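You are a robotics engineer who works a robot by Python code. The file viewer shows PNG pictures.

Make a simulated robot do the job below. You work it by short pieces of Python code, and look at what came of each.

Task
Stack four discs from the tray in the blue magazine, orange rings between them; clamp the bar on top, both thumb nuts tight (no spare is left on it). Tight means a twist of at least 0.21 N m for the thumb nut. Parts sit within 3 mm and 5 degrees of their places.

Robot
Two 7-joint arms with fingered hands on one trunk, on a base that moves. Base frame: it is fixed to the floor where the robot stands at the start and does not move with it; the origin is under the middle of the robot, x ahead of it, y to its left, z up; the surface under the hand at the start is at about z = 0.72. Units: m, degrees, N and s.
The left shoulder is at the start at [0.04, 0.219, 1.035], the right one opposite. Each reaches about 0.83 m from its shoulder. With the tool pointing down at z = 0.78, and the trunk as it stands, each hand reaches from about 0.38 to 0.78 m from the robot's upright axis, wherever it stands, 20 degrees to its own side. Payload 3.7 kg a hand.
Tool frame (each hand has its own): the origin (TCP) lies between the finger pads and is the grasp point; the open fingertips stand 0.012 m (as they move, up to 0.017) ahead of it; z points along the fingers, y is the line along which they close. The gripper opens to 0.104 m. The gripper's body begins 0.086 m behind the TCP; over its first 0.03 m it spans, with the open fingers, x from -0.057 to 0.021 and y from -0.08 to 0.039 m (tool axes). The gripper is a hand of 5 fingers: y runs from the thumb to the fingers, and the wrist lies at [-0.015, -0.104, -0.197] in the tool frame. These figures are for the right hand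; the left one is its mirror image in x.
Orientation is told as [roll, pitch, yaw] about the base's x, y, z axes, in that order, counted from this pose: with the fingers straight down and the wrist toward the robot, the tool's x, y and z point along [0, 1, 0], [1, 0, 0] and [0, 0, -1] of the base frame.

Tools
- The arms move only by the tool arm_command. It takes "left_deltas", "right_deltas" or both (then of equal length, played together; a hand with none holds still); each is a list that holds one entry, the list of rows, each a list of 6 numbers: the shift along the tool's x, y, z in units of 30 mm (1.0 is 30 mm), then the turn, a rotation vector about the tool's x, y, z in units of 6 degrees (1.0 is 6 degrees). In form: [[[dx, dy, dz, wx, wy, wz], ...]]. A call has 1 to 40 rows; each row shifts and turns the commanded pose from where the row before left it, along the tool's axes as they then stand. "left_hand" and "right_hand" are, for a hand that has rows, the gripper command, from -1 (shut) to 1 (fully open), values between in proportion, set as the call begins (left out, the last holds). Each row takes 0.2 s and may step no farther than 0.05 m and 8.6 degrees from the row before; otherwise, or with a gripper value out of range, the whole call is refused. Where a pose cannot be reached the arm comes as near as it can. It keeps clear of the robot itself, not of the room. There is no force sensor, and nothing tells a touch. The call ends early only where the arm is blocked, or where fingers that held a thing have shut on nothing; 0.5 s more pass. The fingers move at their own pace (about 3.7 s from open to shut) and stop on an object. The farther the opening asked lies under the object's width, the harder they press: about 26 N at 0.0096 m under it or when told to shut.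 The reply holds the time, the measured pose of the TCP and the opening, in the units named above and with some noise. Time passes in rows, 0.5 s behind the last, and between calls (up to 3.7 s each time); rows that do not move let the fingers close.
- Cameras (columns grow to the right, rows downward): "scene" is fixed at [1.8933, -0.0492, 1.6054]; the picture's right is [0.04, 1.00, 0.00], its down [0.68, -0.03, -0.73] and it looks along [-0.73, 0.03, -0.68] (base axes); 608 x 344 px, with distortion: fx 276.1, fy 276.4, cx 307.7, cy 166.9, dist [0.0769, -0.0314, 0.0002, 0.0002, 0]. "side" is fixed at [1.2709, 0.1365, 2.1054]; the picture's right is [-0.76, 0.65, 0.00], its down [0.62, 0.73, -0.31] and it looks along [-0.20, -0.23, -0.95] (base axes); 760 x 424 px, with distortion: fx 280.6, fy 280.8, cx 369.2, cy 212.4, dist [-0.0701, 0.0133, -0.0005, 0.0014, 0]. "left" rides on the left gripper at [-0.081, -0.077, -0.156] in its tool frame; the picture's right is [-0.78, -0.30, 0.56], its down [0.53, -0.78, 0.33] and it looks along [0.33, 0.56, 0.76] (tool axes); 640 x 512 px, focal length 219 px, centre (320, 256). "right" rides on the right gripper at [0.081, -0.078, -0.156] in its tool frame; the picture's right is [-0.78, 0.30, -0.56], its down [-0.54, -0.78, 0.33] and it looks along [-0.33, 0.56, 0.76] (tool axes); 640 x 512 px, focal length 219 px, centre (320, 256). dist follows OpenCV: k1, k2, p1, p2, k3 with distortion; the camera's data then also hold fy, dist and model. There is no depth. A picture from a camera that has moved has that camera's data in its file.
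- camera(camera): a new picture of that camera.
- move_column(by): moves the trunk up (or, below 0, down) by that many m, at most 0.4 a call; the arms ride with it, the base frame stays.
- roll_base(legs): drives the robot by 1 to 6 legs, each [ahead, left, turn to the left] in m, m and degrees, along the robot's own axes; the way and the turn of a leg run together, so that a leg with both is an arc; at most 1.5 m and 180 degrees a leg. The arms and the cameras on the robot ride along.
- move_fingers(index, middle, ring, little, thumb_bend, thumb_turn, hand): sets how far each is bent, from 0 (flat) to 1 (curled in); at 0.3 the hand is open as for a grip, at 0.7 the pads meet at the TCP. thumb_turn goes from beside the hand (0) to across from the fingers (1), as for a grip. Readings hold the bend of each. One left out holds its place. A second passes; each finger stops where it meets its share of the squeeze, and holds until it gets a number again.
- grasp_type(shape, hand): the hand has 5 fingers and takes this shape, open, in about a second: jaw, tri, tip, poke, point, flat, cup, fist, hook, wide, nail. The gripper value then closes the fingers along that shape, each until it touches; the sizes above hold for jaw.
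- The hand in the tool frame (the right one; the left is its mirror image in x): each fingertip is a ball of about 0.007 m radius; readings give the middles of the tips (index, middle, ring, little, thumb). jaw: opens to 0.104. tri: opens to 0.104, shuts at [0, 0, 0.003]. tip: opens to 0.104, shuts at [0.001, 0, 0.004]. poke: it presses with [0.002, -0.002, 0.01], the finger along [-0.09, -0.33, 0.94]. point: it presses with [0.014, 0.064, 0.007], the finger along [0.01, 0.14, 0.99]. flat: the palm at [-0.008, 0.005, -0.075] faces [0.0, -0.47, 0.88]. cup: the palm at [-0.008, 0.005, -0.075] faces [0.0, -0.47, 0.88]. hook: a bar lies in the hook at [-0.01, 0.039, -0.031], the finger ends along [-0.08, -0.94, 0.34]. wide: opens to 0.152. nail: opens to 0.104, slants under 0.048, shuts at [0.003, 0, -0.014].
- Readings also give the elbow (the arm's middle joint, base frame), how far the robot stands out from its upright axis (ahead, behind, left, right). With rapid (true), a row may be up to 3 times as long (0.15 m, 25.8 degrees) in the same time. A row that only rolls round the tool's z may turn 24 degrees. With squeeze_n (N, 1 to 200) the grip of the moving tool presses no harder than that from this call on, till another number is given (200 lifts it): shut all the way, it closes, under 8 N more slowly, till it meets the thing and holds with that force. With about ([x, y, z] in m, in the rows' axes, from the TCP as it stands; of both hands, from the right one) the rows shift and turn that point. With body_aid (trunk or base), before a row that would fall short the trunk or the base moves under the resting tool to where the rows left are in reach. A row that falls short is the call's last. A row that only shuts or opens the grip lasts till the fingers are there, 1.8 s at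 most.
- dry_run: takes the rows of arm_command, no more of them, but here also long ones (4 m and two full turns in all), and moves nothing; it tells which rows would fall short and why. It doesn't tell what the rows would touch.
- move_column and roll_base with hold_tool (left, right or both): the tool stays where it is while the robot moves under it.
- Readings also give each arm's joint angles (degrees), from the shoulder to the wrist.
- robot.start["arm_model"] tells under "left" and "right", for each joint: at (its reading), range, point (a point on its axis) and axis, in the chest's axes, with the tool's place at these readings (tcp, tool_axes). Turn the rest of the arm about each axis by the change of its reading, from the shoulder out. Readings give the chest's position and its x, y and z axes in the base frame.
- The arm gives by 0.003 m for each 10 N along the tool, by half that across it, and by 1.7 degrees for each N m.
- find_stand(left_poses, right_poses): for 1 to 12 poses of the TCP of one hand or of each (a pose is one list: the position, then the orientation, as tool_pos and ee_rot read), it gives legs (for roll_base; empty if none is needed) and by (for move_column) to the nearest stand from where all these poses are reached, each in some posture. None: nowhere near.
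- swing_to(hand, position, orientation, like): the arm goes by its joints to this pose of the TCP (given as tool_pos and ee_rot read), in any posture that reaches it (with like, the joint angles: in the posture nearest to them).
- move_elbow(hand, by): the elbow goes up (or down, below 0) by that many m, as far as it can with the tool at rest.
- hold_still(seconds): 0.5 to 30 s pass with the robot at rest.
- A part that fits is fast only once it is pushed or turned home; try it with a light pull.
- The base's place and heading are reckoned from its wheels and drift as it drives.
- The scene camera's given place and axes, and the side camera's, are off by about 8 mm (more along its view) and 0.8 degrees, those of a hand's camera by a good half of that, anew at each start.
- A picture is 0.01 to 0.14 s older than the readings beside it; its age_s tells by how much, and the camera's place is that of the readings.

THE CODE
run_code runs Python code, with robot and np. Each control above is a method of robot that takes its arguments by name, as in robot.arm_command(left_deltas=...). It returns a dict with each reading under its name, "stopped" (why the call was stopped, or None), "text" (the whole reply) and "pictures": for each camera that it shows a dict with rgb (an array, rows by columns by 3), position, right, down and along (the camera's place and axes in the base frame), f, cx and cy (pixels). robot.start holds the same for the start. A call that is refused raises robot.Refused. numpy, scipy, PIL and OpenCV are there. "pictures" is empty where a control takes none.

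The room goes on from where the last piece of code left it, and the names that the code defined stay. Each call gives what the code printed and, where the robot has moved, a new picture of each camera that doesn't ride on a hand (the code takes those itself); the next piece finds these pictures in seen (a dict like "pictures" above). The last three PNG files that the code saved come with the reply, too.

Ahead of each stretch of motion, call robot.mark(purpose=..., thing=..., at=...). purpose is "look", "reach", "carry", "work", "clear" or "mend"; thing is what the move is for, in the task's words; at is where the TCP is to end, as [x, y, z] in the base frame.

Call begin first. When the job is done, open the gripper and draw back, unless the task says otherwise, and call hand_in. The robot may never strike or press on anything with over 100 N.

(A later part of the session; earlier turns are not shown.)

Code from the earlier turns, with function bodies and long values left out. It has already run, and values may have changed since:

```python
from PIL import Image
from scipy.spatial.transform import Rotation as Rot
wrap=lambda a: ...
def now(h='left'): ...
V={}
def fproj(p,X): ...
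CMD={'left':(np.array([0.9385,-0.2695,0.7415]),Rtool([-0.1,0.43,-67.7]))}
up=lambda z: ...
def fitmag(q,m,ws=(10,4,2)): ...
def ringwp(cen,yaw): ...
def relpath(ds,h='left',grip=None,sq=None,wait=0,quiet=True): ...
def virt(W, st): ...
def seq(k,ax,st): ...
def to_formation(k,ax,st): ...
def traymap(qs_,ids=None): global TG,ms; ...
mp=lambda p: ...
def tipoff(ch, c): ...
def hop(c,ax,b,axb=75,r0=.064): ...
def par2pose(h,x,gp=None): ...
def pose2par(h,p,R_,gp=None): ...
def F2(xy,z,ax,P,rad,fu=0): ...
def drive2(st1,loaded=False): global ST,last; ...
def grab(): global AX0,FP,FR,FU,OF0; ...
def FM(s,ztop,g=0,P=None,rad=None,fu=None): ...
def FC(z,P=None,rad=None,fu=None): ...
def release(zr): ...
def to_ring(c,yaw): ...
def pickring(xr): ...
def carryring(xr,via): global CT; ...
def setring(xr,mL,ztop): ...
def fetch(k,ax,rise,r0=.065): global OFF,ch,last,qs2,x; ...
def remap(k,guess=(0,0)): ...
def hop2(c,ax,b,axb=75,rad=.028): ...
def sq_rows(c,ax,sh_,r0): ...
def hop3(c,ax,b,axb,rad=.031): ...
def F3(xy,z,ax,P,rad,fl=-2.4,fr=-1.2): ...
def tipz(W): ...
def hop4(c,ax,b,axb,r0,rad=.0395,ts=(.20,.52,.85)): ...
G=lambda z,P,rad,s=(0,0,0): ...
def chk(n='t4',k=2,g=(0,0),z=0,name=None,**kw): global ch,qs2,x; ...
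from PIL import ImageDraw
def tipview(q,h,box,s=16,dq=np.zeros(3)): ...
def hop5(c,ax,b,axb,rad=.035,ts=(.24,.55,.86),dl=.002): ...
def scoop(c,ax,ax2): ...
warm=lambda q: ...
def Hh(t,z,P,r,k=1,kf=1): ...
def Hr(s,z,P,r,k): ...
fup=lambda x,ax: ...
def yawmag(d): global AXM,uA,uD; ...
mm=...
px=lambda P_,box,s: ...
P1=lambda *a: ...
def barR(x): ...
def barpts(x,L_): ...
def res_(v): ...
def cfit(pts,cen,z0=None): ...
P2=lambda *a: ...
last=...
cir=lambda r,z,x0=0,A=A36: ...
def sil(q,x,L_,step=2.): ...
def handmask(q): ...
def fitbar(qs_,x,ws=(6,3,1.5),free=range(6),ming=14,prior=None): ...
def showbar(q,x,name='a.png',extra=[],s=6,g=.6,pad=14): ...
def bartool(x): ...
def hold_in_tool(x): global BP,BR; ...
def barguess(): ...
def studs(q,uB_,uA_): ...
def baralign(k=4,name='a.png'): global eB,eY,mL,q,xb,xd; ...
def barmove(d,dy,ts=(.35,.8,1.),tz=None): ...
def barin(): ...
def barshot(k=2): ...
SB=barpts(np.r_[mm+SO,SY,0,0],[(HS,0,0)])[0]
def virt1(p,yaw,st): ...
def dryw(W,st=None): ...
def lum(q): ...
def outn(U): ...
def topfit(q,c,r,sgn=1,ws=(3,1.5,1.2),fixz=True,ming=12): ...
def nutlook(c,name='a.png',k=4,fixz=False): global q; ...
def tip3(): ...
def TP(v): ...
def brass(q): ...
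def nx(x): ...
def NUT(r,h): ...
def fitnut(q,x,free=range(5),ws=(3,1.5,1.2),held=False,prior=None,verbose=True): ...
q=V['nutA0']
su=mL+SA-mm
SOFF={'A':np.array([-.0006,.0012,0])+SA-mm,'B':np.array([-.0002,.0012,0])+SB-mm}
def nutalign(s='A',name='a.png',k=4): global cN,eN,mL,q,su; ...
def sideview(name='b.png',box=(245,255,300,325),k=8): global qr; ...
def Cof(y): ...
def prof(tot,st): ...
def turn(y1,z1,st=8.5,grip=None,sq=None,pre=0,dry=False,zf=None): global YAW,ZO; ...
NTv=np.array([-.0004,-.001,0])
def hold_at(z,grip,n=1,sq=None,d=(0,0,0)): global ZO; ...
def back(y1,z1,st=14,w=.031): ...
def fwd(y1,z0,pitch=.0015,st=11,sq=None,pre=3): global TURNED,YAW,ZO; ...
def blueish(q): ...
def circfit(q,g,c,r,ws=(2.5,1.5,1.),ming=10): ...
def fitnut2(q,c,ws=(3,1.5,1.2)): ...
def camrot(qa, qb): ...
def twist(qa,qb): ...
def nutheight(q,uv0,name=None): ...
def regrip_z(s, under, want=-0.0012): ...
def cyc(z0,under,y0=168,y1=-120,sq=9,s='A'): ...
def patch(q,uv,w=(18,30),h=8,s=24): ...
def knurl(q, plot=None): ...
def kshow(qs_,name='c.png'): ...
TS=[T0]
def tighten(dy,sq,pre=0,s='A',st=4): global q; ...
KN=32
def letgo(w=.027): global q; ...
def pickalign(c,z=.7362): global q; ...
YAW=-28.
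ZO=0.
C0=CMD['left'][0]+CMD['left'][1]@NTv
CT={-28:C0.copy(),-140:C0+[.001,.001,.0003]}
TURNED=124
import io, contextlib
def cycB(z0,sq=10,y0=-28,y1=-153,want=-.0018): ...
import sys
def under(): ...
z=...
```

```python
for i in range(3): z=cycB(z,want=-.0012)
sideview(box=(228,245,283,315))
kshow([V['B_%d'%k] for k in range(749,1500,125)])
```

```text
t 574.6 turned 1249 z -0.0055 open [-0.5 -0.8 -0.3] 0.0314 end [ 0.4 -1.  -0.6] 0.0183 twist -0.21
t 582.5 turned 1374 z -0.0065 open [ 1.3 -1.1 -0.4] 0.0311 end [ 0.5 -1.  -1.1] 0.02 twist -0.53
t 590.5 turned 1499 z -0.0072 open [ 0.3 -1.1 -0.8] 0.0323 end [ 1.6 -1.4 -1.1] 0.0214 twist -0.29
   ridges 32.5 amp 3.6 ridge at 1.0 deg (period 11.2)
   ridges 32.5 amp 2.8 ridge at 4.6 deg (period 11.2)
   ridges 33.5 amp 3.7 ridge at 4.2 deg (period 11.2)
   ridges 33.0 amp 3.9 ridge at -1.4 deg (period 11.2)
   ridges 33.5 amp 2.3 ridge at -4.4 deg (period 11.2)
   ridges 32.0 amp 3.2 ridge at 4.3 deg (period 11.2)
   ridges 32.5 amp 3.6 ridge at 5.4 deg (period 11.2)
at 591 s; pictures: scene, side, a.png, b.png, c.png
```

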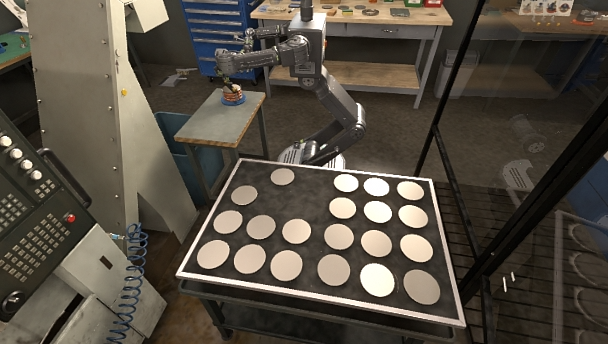

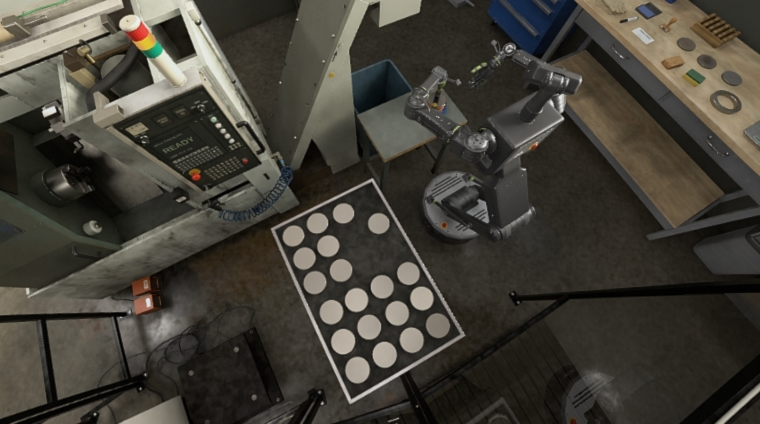

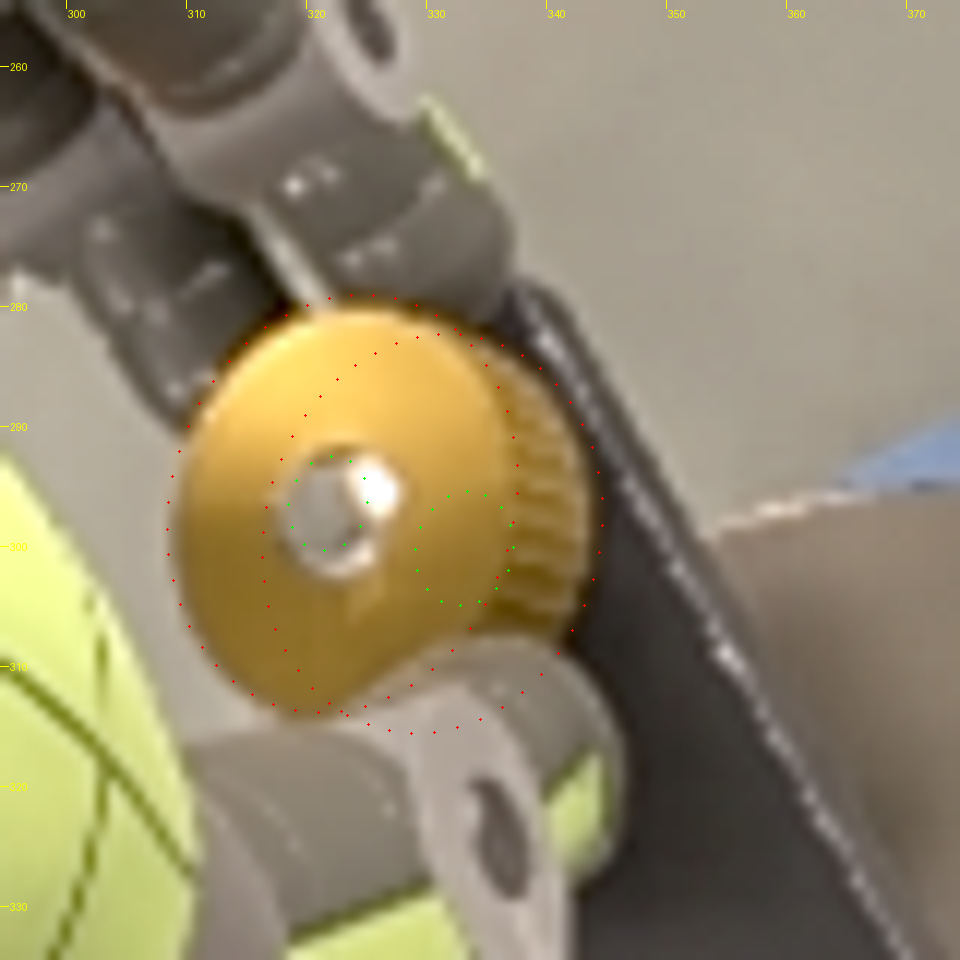

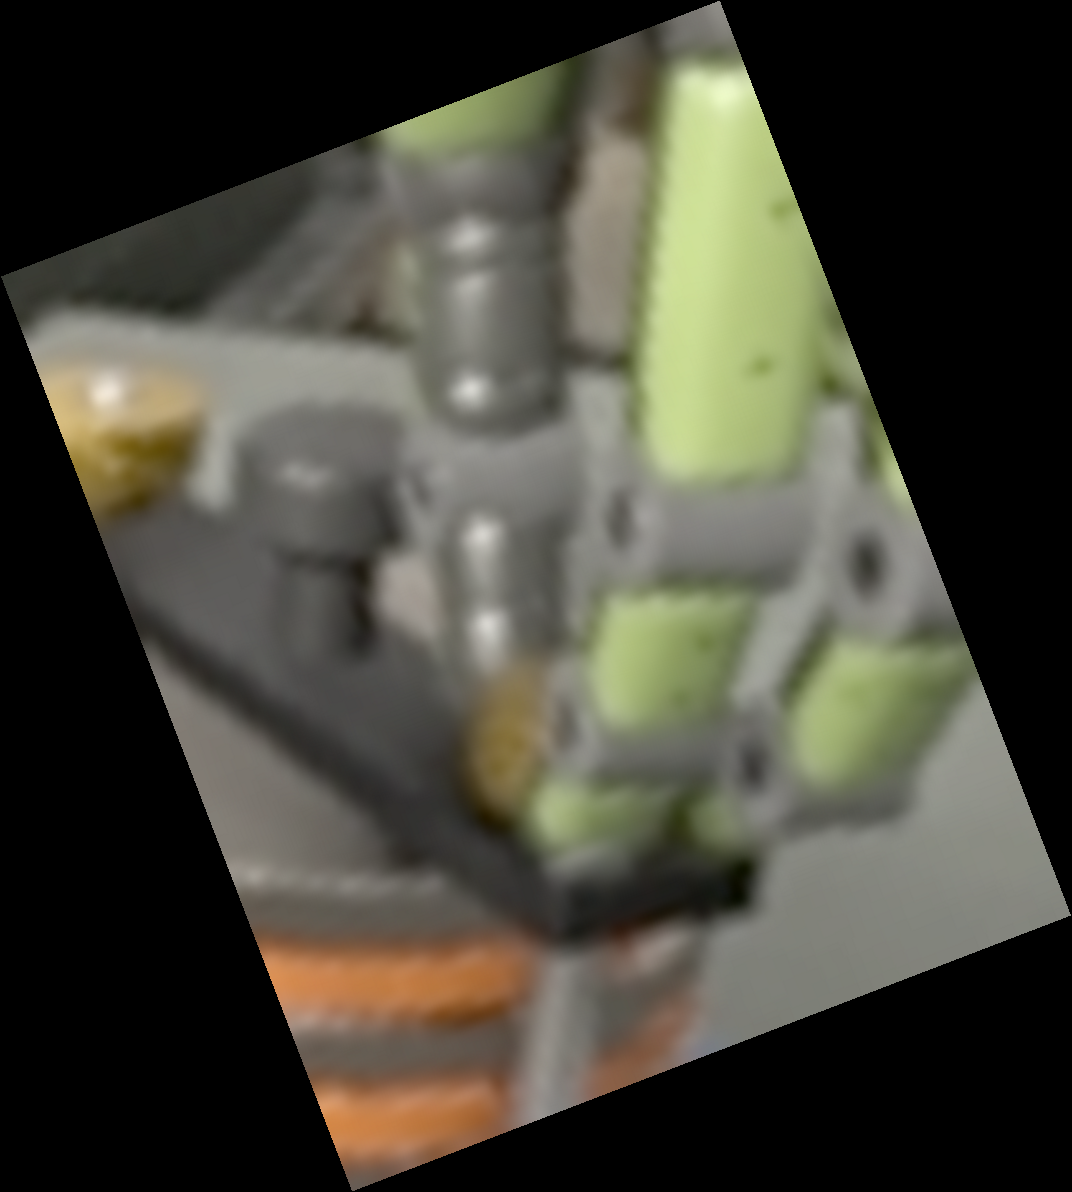

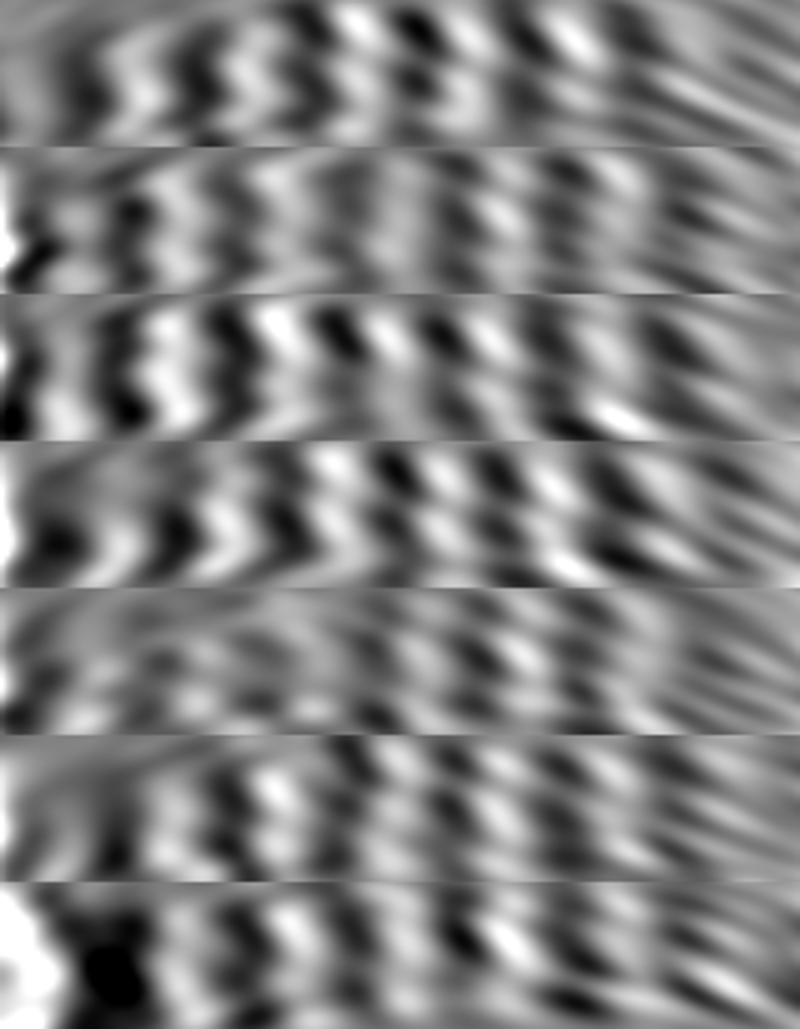

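```python
ks=[]
for k in range(749,1500,125):
    z_=V['B_%d'%k]
    with contextlib.redirect_stdout(io.StringIO()): m_=fitmag(z_,mm,ws=(6,3,2))
    uv=fproj(z_,m_+SOFF['B'])[0]+[-.7,0]
    with contextlib.redirect_stdout(io.StringIO()) as f_: nutheight(z_,uv)
    print(k,f_.getvalue(),end=''); ks.append(('B_%d'%k,np.array(f_.getvalue().split('[[')[1].split(']]')[0].split(),float)))
im=Image.fromarray(np.vstack([patch(V[k],uv,h=5,s=20) for k,uv in ks])); d_=ImageDraw.Draw(im)
for u in (-12,-3.2,7,22.5): d_.line([((u+18)*20,0),((u+18)*20,im.height)],fill='cyan')
im.save('a.png')
```

```text
749    rim bottom under stud top 11.94 mm 19 27 stud px [[325.62 295.69]]
874    rim bottom under stud top 12.00 mm 19 27 stud px [[322.91 295.8 ]]
999    rim bottom under stud top 12.41 mm 19 27 stud px [[322.83 295.7 ]]
1124    rim bottom under stud top 12.83 mm 19 27 stud px [[323.29 296.19]]
1249    rim bottom under stud top 13.34 mm 19 27 stud px [[323.27 296.01]]
1374    rim bottom under stud top 13.95 mm 19 26 stud px [[322.37 296.58]]
1499    rim bottom under stud top 15.12 mm 19 27 stud px [[321.04 297.26]]
at 591 s; pictures: a.png
```

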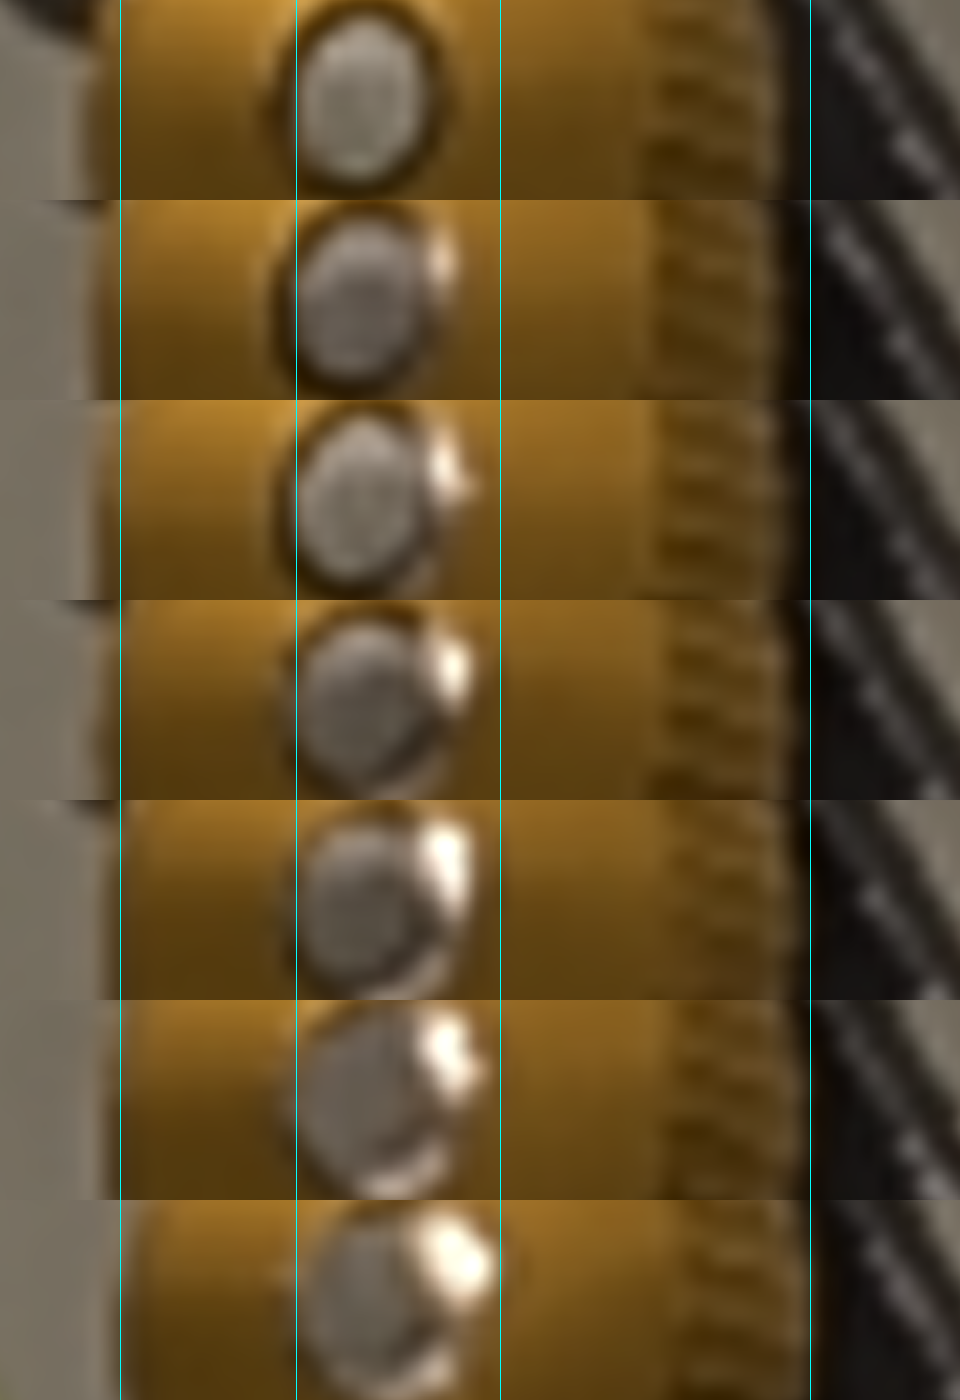

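```python
def kphase(q):
    A,pr,I,n,am=knurl(q); return -np.degrees(np.angle((pr*np.hanning(len(A))*np.exp(-1j*KN*np.radians(A+125))).sum()))/KN,am
def step(dy,sq=None,pre=0,st=6,s='B',pitch=0):
    global q,KP
    y0=np.degrees(np.arctan2(*now('left')[1][[1,0],1]))
    with contextlib.redirect_stdout(io.StringIO()):
        fwd(YAW-dy,ZO,pitch=pitch,st=st,sq=sq,pre=pre); nutalign(s,k=8); TS.append(q); p_,R_=now('left'); v=R_.T@(su-up(.0032)-p_)
    d=wrap(y0-np.degrees(np.arctan2(*R_[[1,0],1]))); k,am=kphase(q); P_=360/KN; tr=(d-(k-KP)+1.5)%P_-1.5; KP=k
    print('t',last['time'],'yaw',YAW,'hand turned %.1f  nut turned %.1f (mod %.2f) amp %.1f'%(d,tr,P_,am),'twist %.2f'%np.degrees(Rot.from_matrix(CMD['left'][1].T@R_).as_rotvec())[2],'nut in tool',(v*1e3).round(1),'w',last['left_gripper_width'],(np.array(last['left_fingertips'])[[0,1,4],:2]*1e3).round(1).tolist())
def stroke(z0,y0,y1,sq,s='B',want=-.0012,un=.003,pitch=.0008):
    global KP,TS
    with contextlib.redirect_stdout(io.StringIO()):
        back(y0,z0,st=15,w=.032); nutalign(s,name='c.png',k=2); p_,R_=now('left'); v0=R_.T@(su-up(un)-p_)
        z=z0+np.clip(want-v0[2],-.003,.003)*.7; fwd(y1,z,pitch=pitch,sq=sq); nutalign(s,k=8); KP=kphase(q)[0]; TS=[q]
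    print('open',(v0*1e3).round(1),'z',z,'phase',KP); return ZO
z=stroke(z,-28,-147.5,10); step(5.5); V['B_%d'%TURNED]=q; nutheight(q,fproj(q,su)[0]+[-.7,0]); kshow(TS)
```

```text
open [ 0.8 -1.6 -1.1] z -0.007686883682567434 phase -4.491177769715646
t 599.4 yaw -153.0 hand turned 5.1  nut turned -0.4 (mod 11.25) amp 3.9 twist -0.72 nut in tool [-1.9 -1.5 -0.4] w 0.0209 [[-8.7, 16.4], [8.2, 15.1], [0.4, -19.9]]
   rim bottom under stud top 17.69 mm 19 22 stud px [[323.17 293.87]]
   ridges 33.0 amp 3.5 ridge at -4.5 deg (period 11.2)
   ridges 33.0 amp 3.9 ridge at 1.0 deg (period 11.2)
at 599 s; pictures: scene, side, a.png, c.png
```

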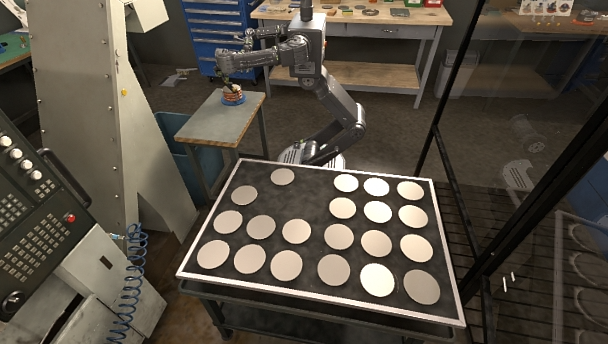

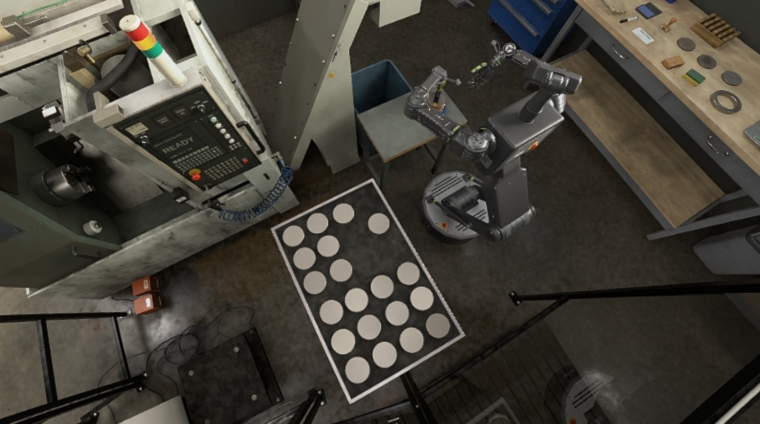

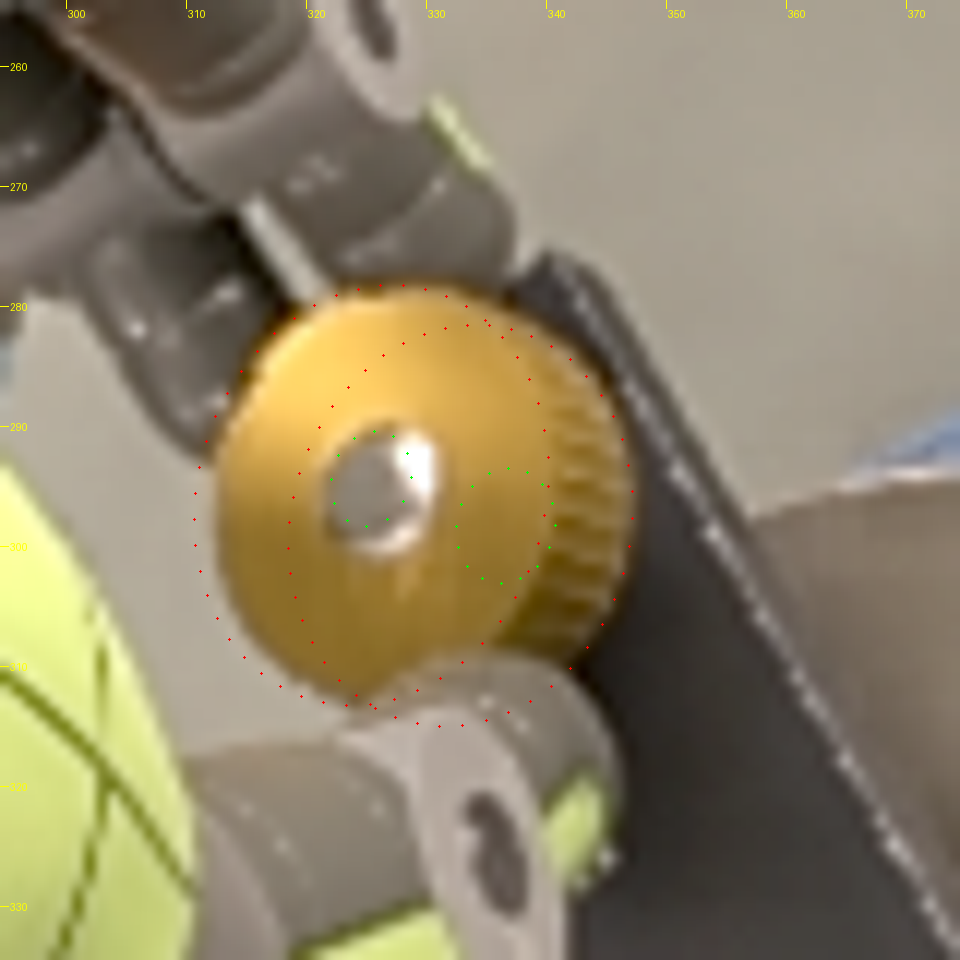

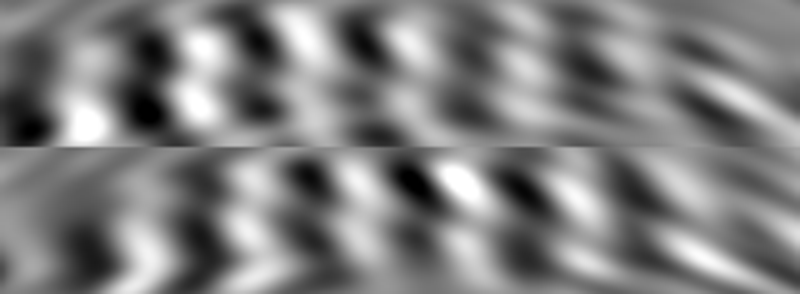

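```python
def regrip(y0,z0,s='B',want=-.002,un=.0032):
    global KP,TS,ZO
    with contextlib.redirect_stdout(io.StringIO()):
        back(y0,z0,st=15,w=.031); nutalign(s,name='a.png',k=8); p_,R_=now('left'); v0=R_.T@(su-up(un)-p_)
    KP,am=kphase(q); TS=[q]; ZO=z0+np.clip(want-v0[2],-.003,.003)*.7
    print('open: nut in tool',(v0*1e3).round(1),'phase %.1f amp %.1f'%(KP,am),'twist %.2f'%np.degrees(Rot.from_matrix(CMD['left'][1].T@R_).as_rotvec())[2])
regrip(-95,ZO-.0005)
step(9,sq=26,pre=4)
step(9); step(9); kshow(TS); sideview(box=(228,245,283,315))
```

```text
open: nut in tool [-0.9 -1.3  0.7] phase -3.2 amp 1.5 twist -0.12
t 604.3 yaw -104 hand turned 8.8  nut turned 1.1 (mod 11.25) amp 1.7 twist -0.35 nut in tool [-1.4 -0.9 -2.3] w 0.0187 [[-7.9, 16.8], [8.5, 15.6], [-1.1, -18.2]]
t 605.3 yaw -113 hand turned 8.8  nut turned -0.1 (mod 11.25) amp 2.0 twist -0.56 nut in tool [-1.8 -0.6 -1.8] w 0.0178 [[-9.3, 16.4], [8.7, 15.0], [-2.8, -17.9]]
t 606.2 yaw -122 hand turned 8.7  nut turned -0.2 (mod 11.25) amp 2.5 twist -0.90 nut in tool [-1.5 -0.7 -1.9] w 0.0175 [[-9.1, 15.7], [8.7, 15.0], [-3.9, -17.8]]
   ridges 27.5 amp 1.5 ridge at -3.2 deg (period 11.2)
   ridges 27.0 amp 1.7 ridge at 4.4 deg (period 11.2)
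   ridges 29.5 amp 2.0 ridge at 2.1 deg (period 11.2)
   ridges 31.0 amp 2.5 ridge at -0.3 deg (period 11.2)
at 606 s; pictures: scene, side, a.png, c.png, b.png
```

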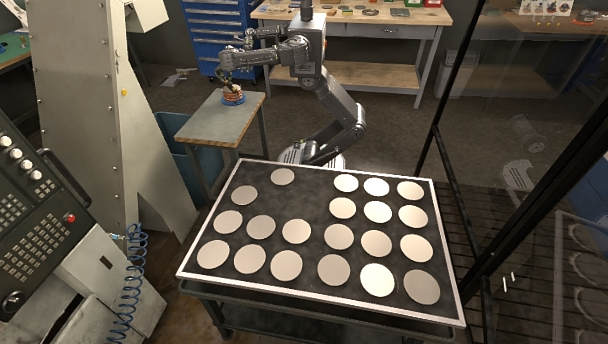

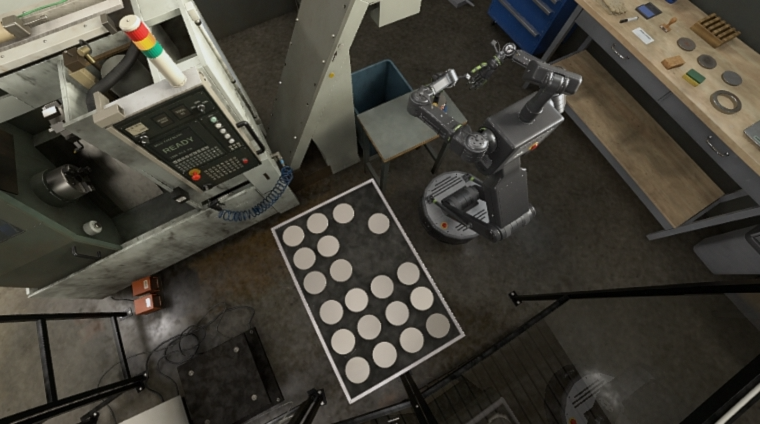

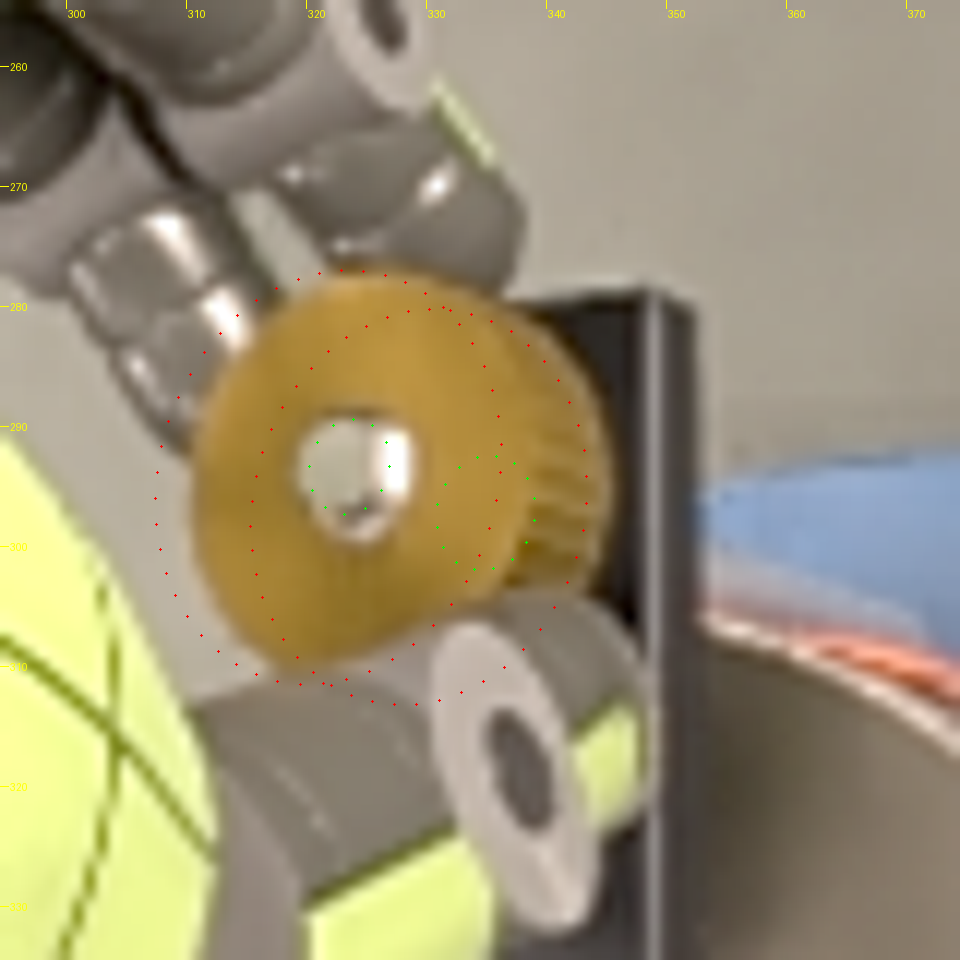

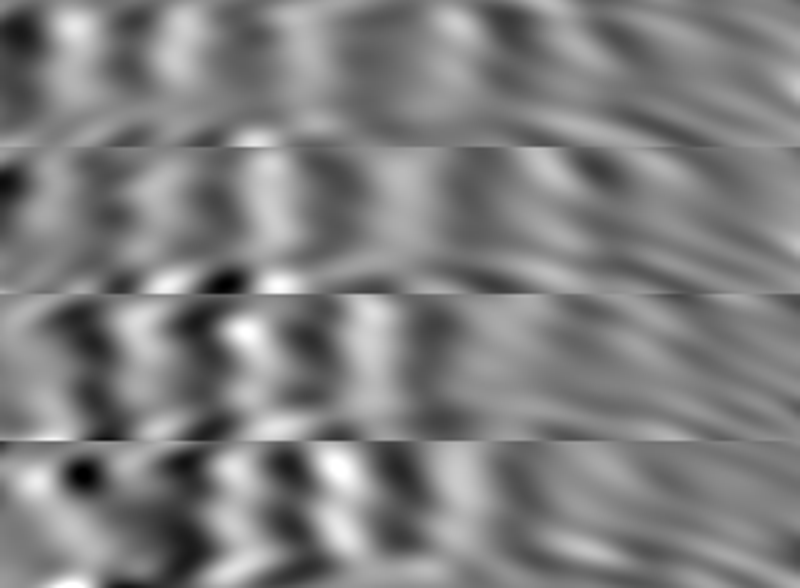

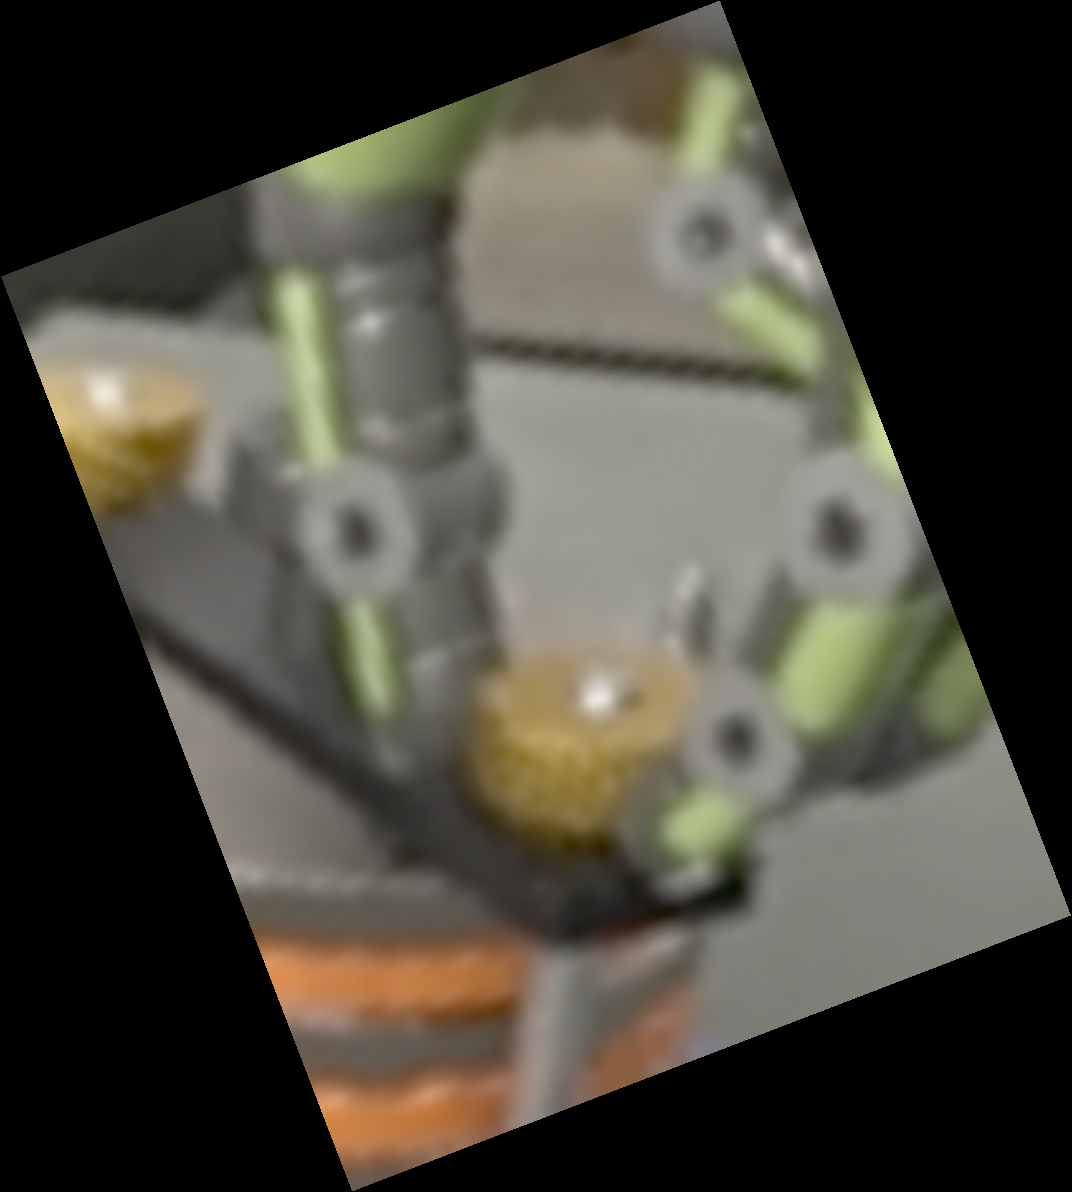

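```python
step(9)
letgo(.031); sideview(box=(228,245,283,315))
```

```text
t 607.1 yaw -131 hand turned 9.0  nut turned 9.3 (mod 11.25) amp 3.0 twist -0.94 nut in tool [-1.1 -0.6 -2.5] w 0.0175 [[-9.1, 15.7], [8.7, 15.0], [-3.1, -18.6]]
  !! left joints allow a turn about the tool's z of [20.0, -110.0]
  rows 1 err mm [2.2 1.5 3.1] deg(tool) [ 0.25  0.19 -0.4 ] w 0.0326
   spring back by readings (tool axes): deg [ 0.4  -0.28  0.54] mm [-1.4 -2.   0.4]
   camera turned (tool axes, deg; +z clockwise) [ 0.46 -0.41  0.86] 57 0.11
   ridges 32.0 amp 3.1 ridge at -0.7 deg (period 11.2)
   ridges 31.5 amp 2.6 ridge at 0.1 deg (period 11.2)
[[-0.0079, 0.0222, 0.0036], [0.009, 0.0228, 0.004], [0.0008, -0.0253, 0.0027]]
at 608 s; pictures: scene, side, c.png, a.png, b.png
```

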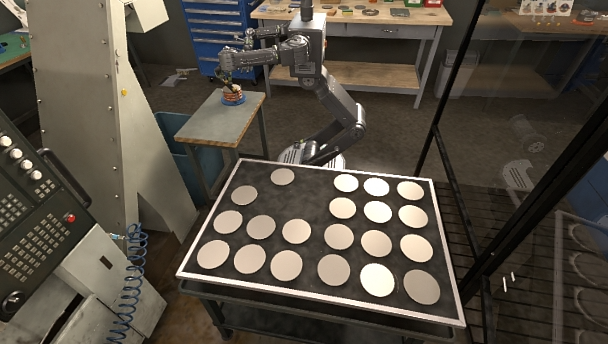

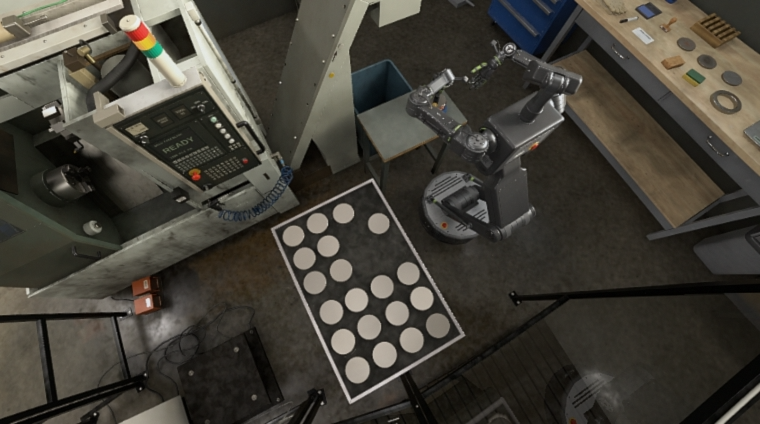

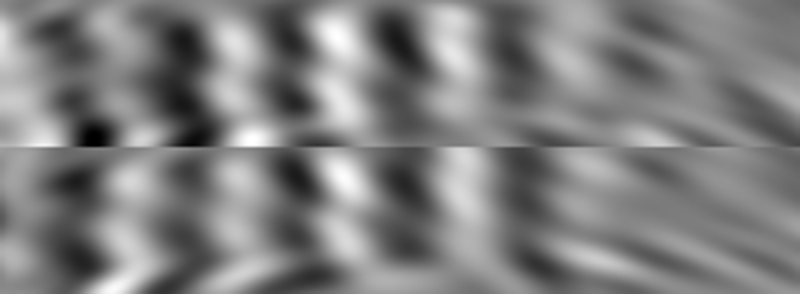

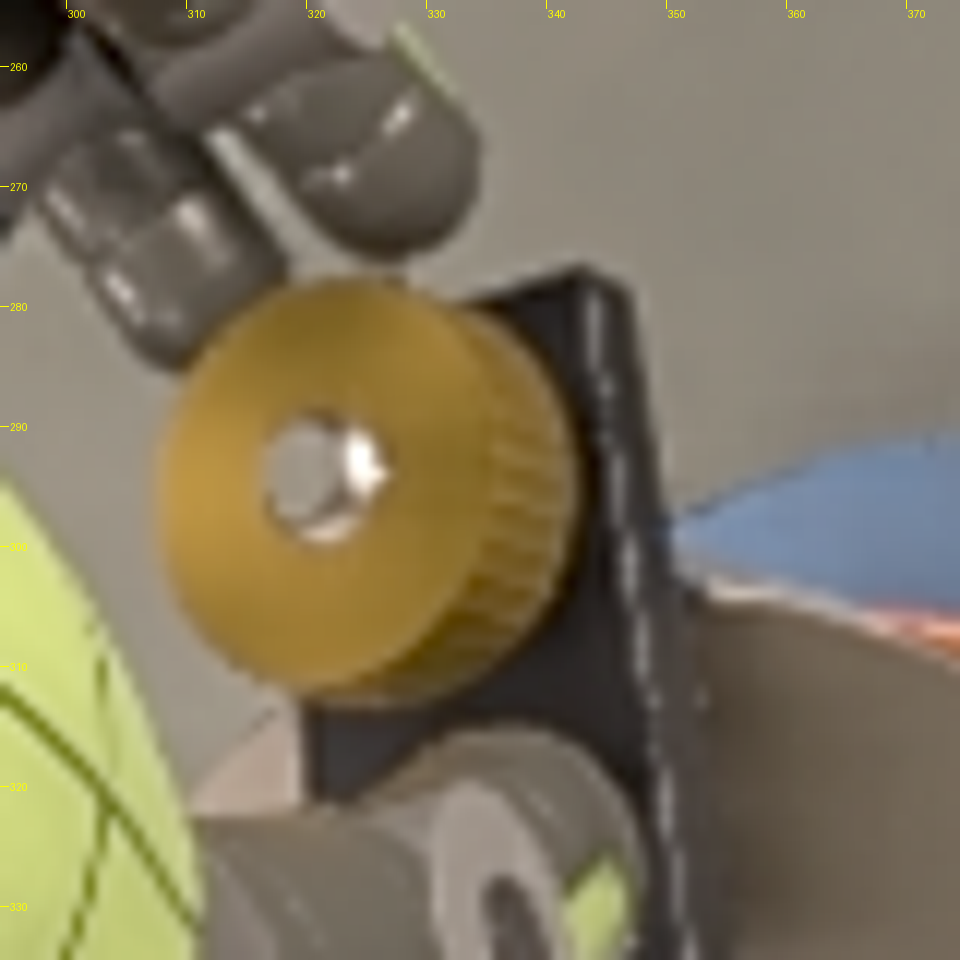

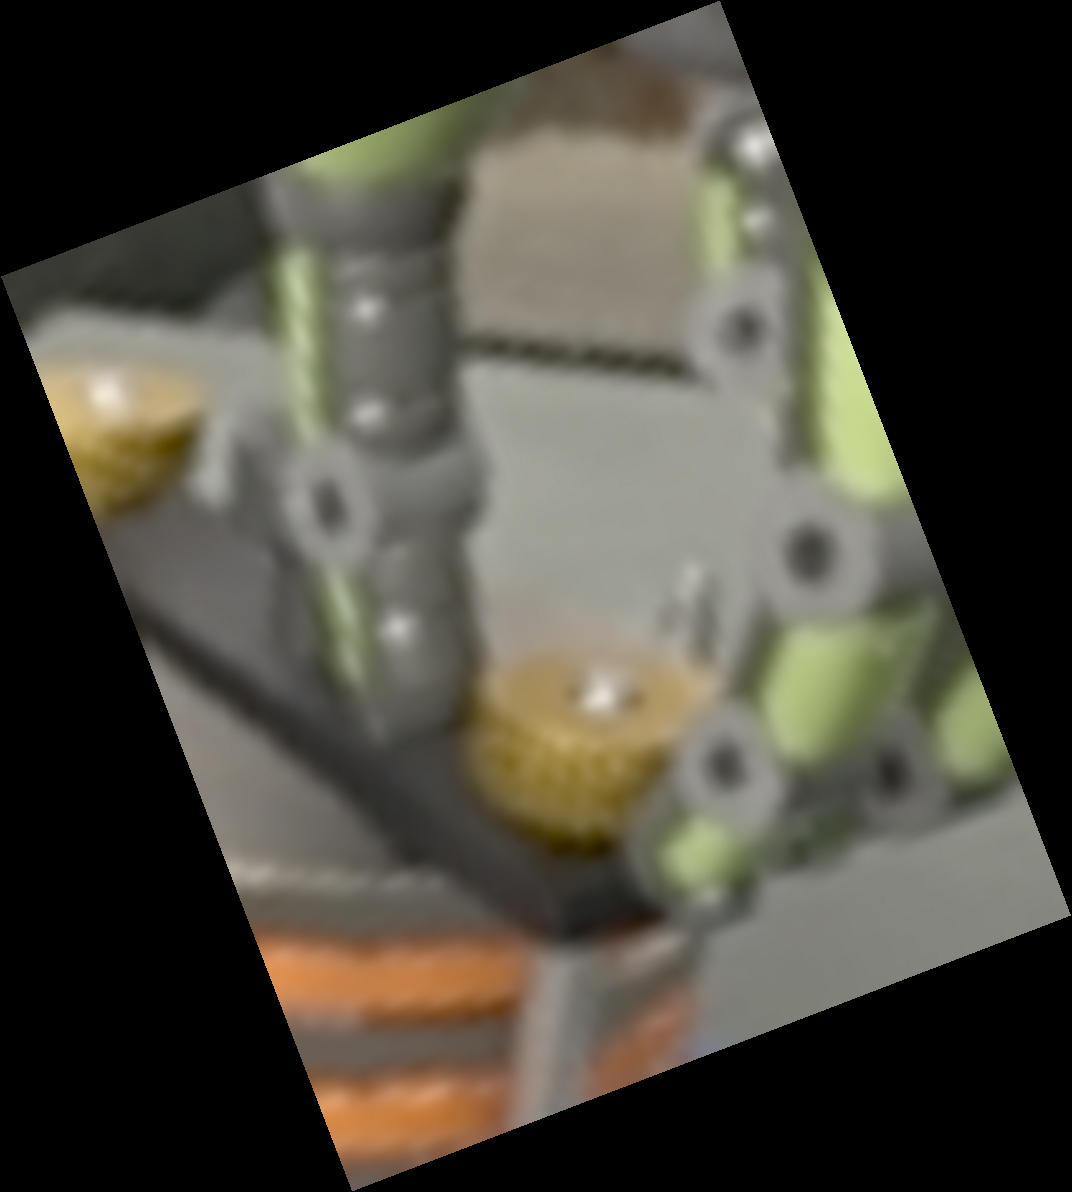

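```python
def rv(): return np.degrees(Rot.from_matrix(CMD['left'][1].T@now('left')[1]).as_rotvec())
def tq(d): return -(d[2]+.528*d[1]-.076*d[0])/1.7
def stepT(*a,**k):
    step(*a,**k); d=rv()-RV0; print('      give',d.round(2),'-> about %.2f N m'%tq(d))
regrip(-72,ZO,want=-.002); RV0=rv()
stepT(27,sq=26,pre=3,st=9)
for i in range(3): stepT(9)
kshow(TS); sideview(box=(228,245,283,315))
```

```text
open: nut in tool [-1.2 -2.  -1.8] phase -4.1 amp 1.4 twist -0.33
t 613.6 yaw -99 hand turned 26.8  nut turned -0.3 (mod 11.25) amp 1.8 twist -0.57 nut in tool [-1.5 -1.7 -2. ] w 0.0158 [[-9.6, 15.0], [9.5, 13.9], [-6.6, -18.5]]
      give [-0.48  0.14 -0.24] -> about 0.08 N m
t 614.5 yaw -108 hand turned 8.7  nut turned 0.8 (mod 11.25) amp 1.6 twist -0.88 nut in tool [-1.2 -1.9 -2.2] w 0.0159 [[-9.6, 15.0], [9.7, 12.5], [-5.5, -17.9]]
      give [-0.4  -0.02 -0.56] -> about 0.32 N m
t 615.5 yaw -117 hand turned 10.3  nut turned 9.7 (mod 11.25) amp 1.1 twist 0.46 nut in tool [ 8.6 -0.9 -2.4] w 0.0155 [[-8.8, 5.9], [9.2, 18.5], [1.2, -15.7]]
      give [-0.37 -0.42  0.79] -> about -0.35 N m
t 616.6 yaw -126 hand turned 9.1  nut turned 4.7 (mod 11.25) amp 1.5 twist 0.51 nut in tool [ 9.  -1.2 -2.6] w 0.016 [[-8.1, 7.1], [11.5, 17.2], [0.2, -15.5]]
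      give [-0.32 -0.44  0.84] -> about -0.37 N m
   ridges 29.0 amp 1.4 ridge at -4.1 deg (period 11.2)
   ridges 27.0 amp 1.8 ridge at 0.5 deg (period 11.2)
   ridges 26.5 amp 1.6 ridge at -2.9 deg (period 11.2)
   ridges 22.5 amp 1.1 ridge at -2.3 deg (period 11.2)
   ridges 24.5 amp 1.5 ridge at 2.1 deg (period 11.2)
at 617 s; pictures: scene, side, a.png, c.png, b.png
```

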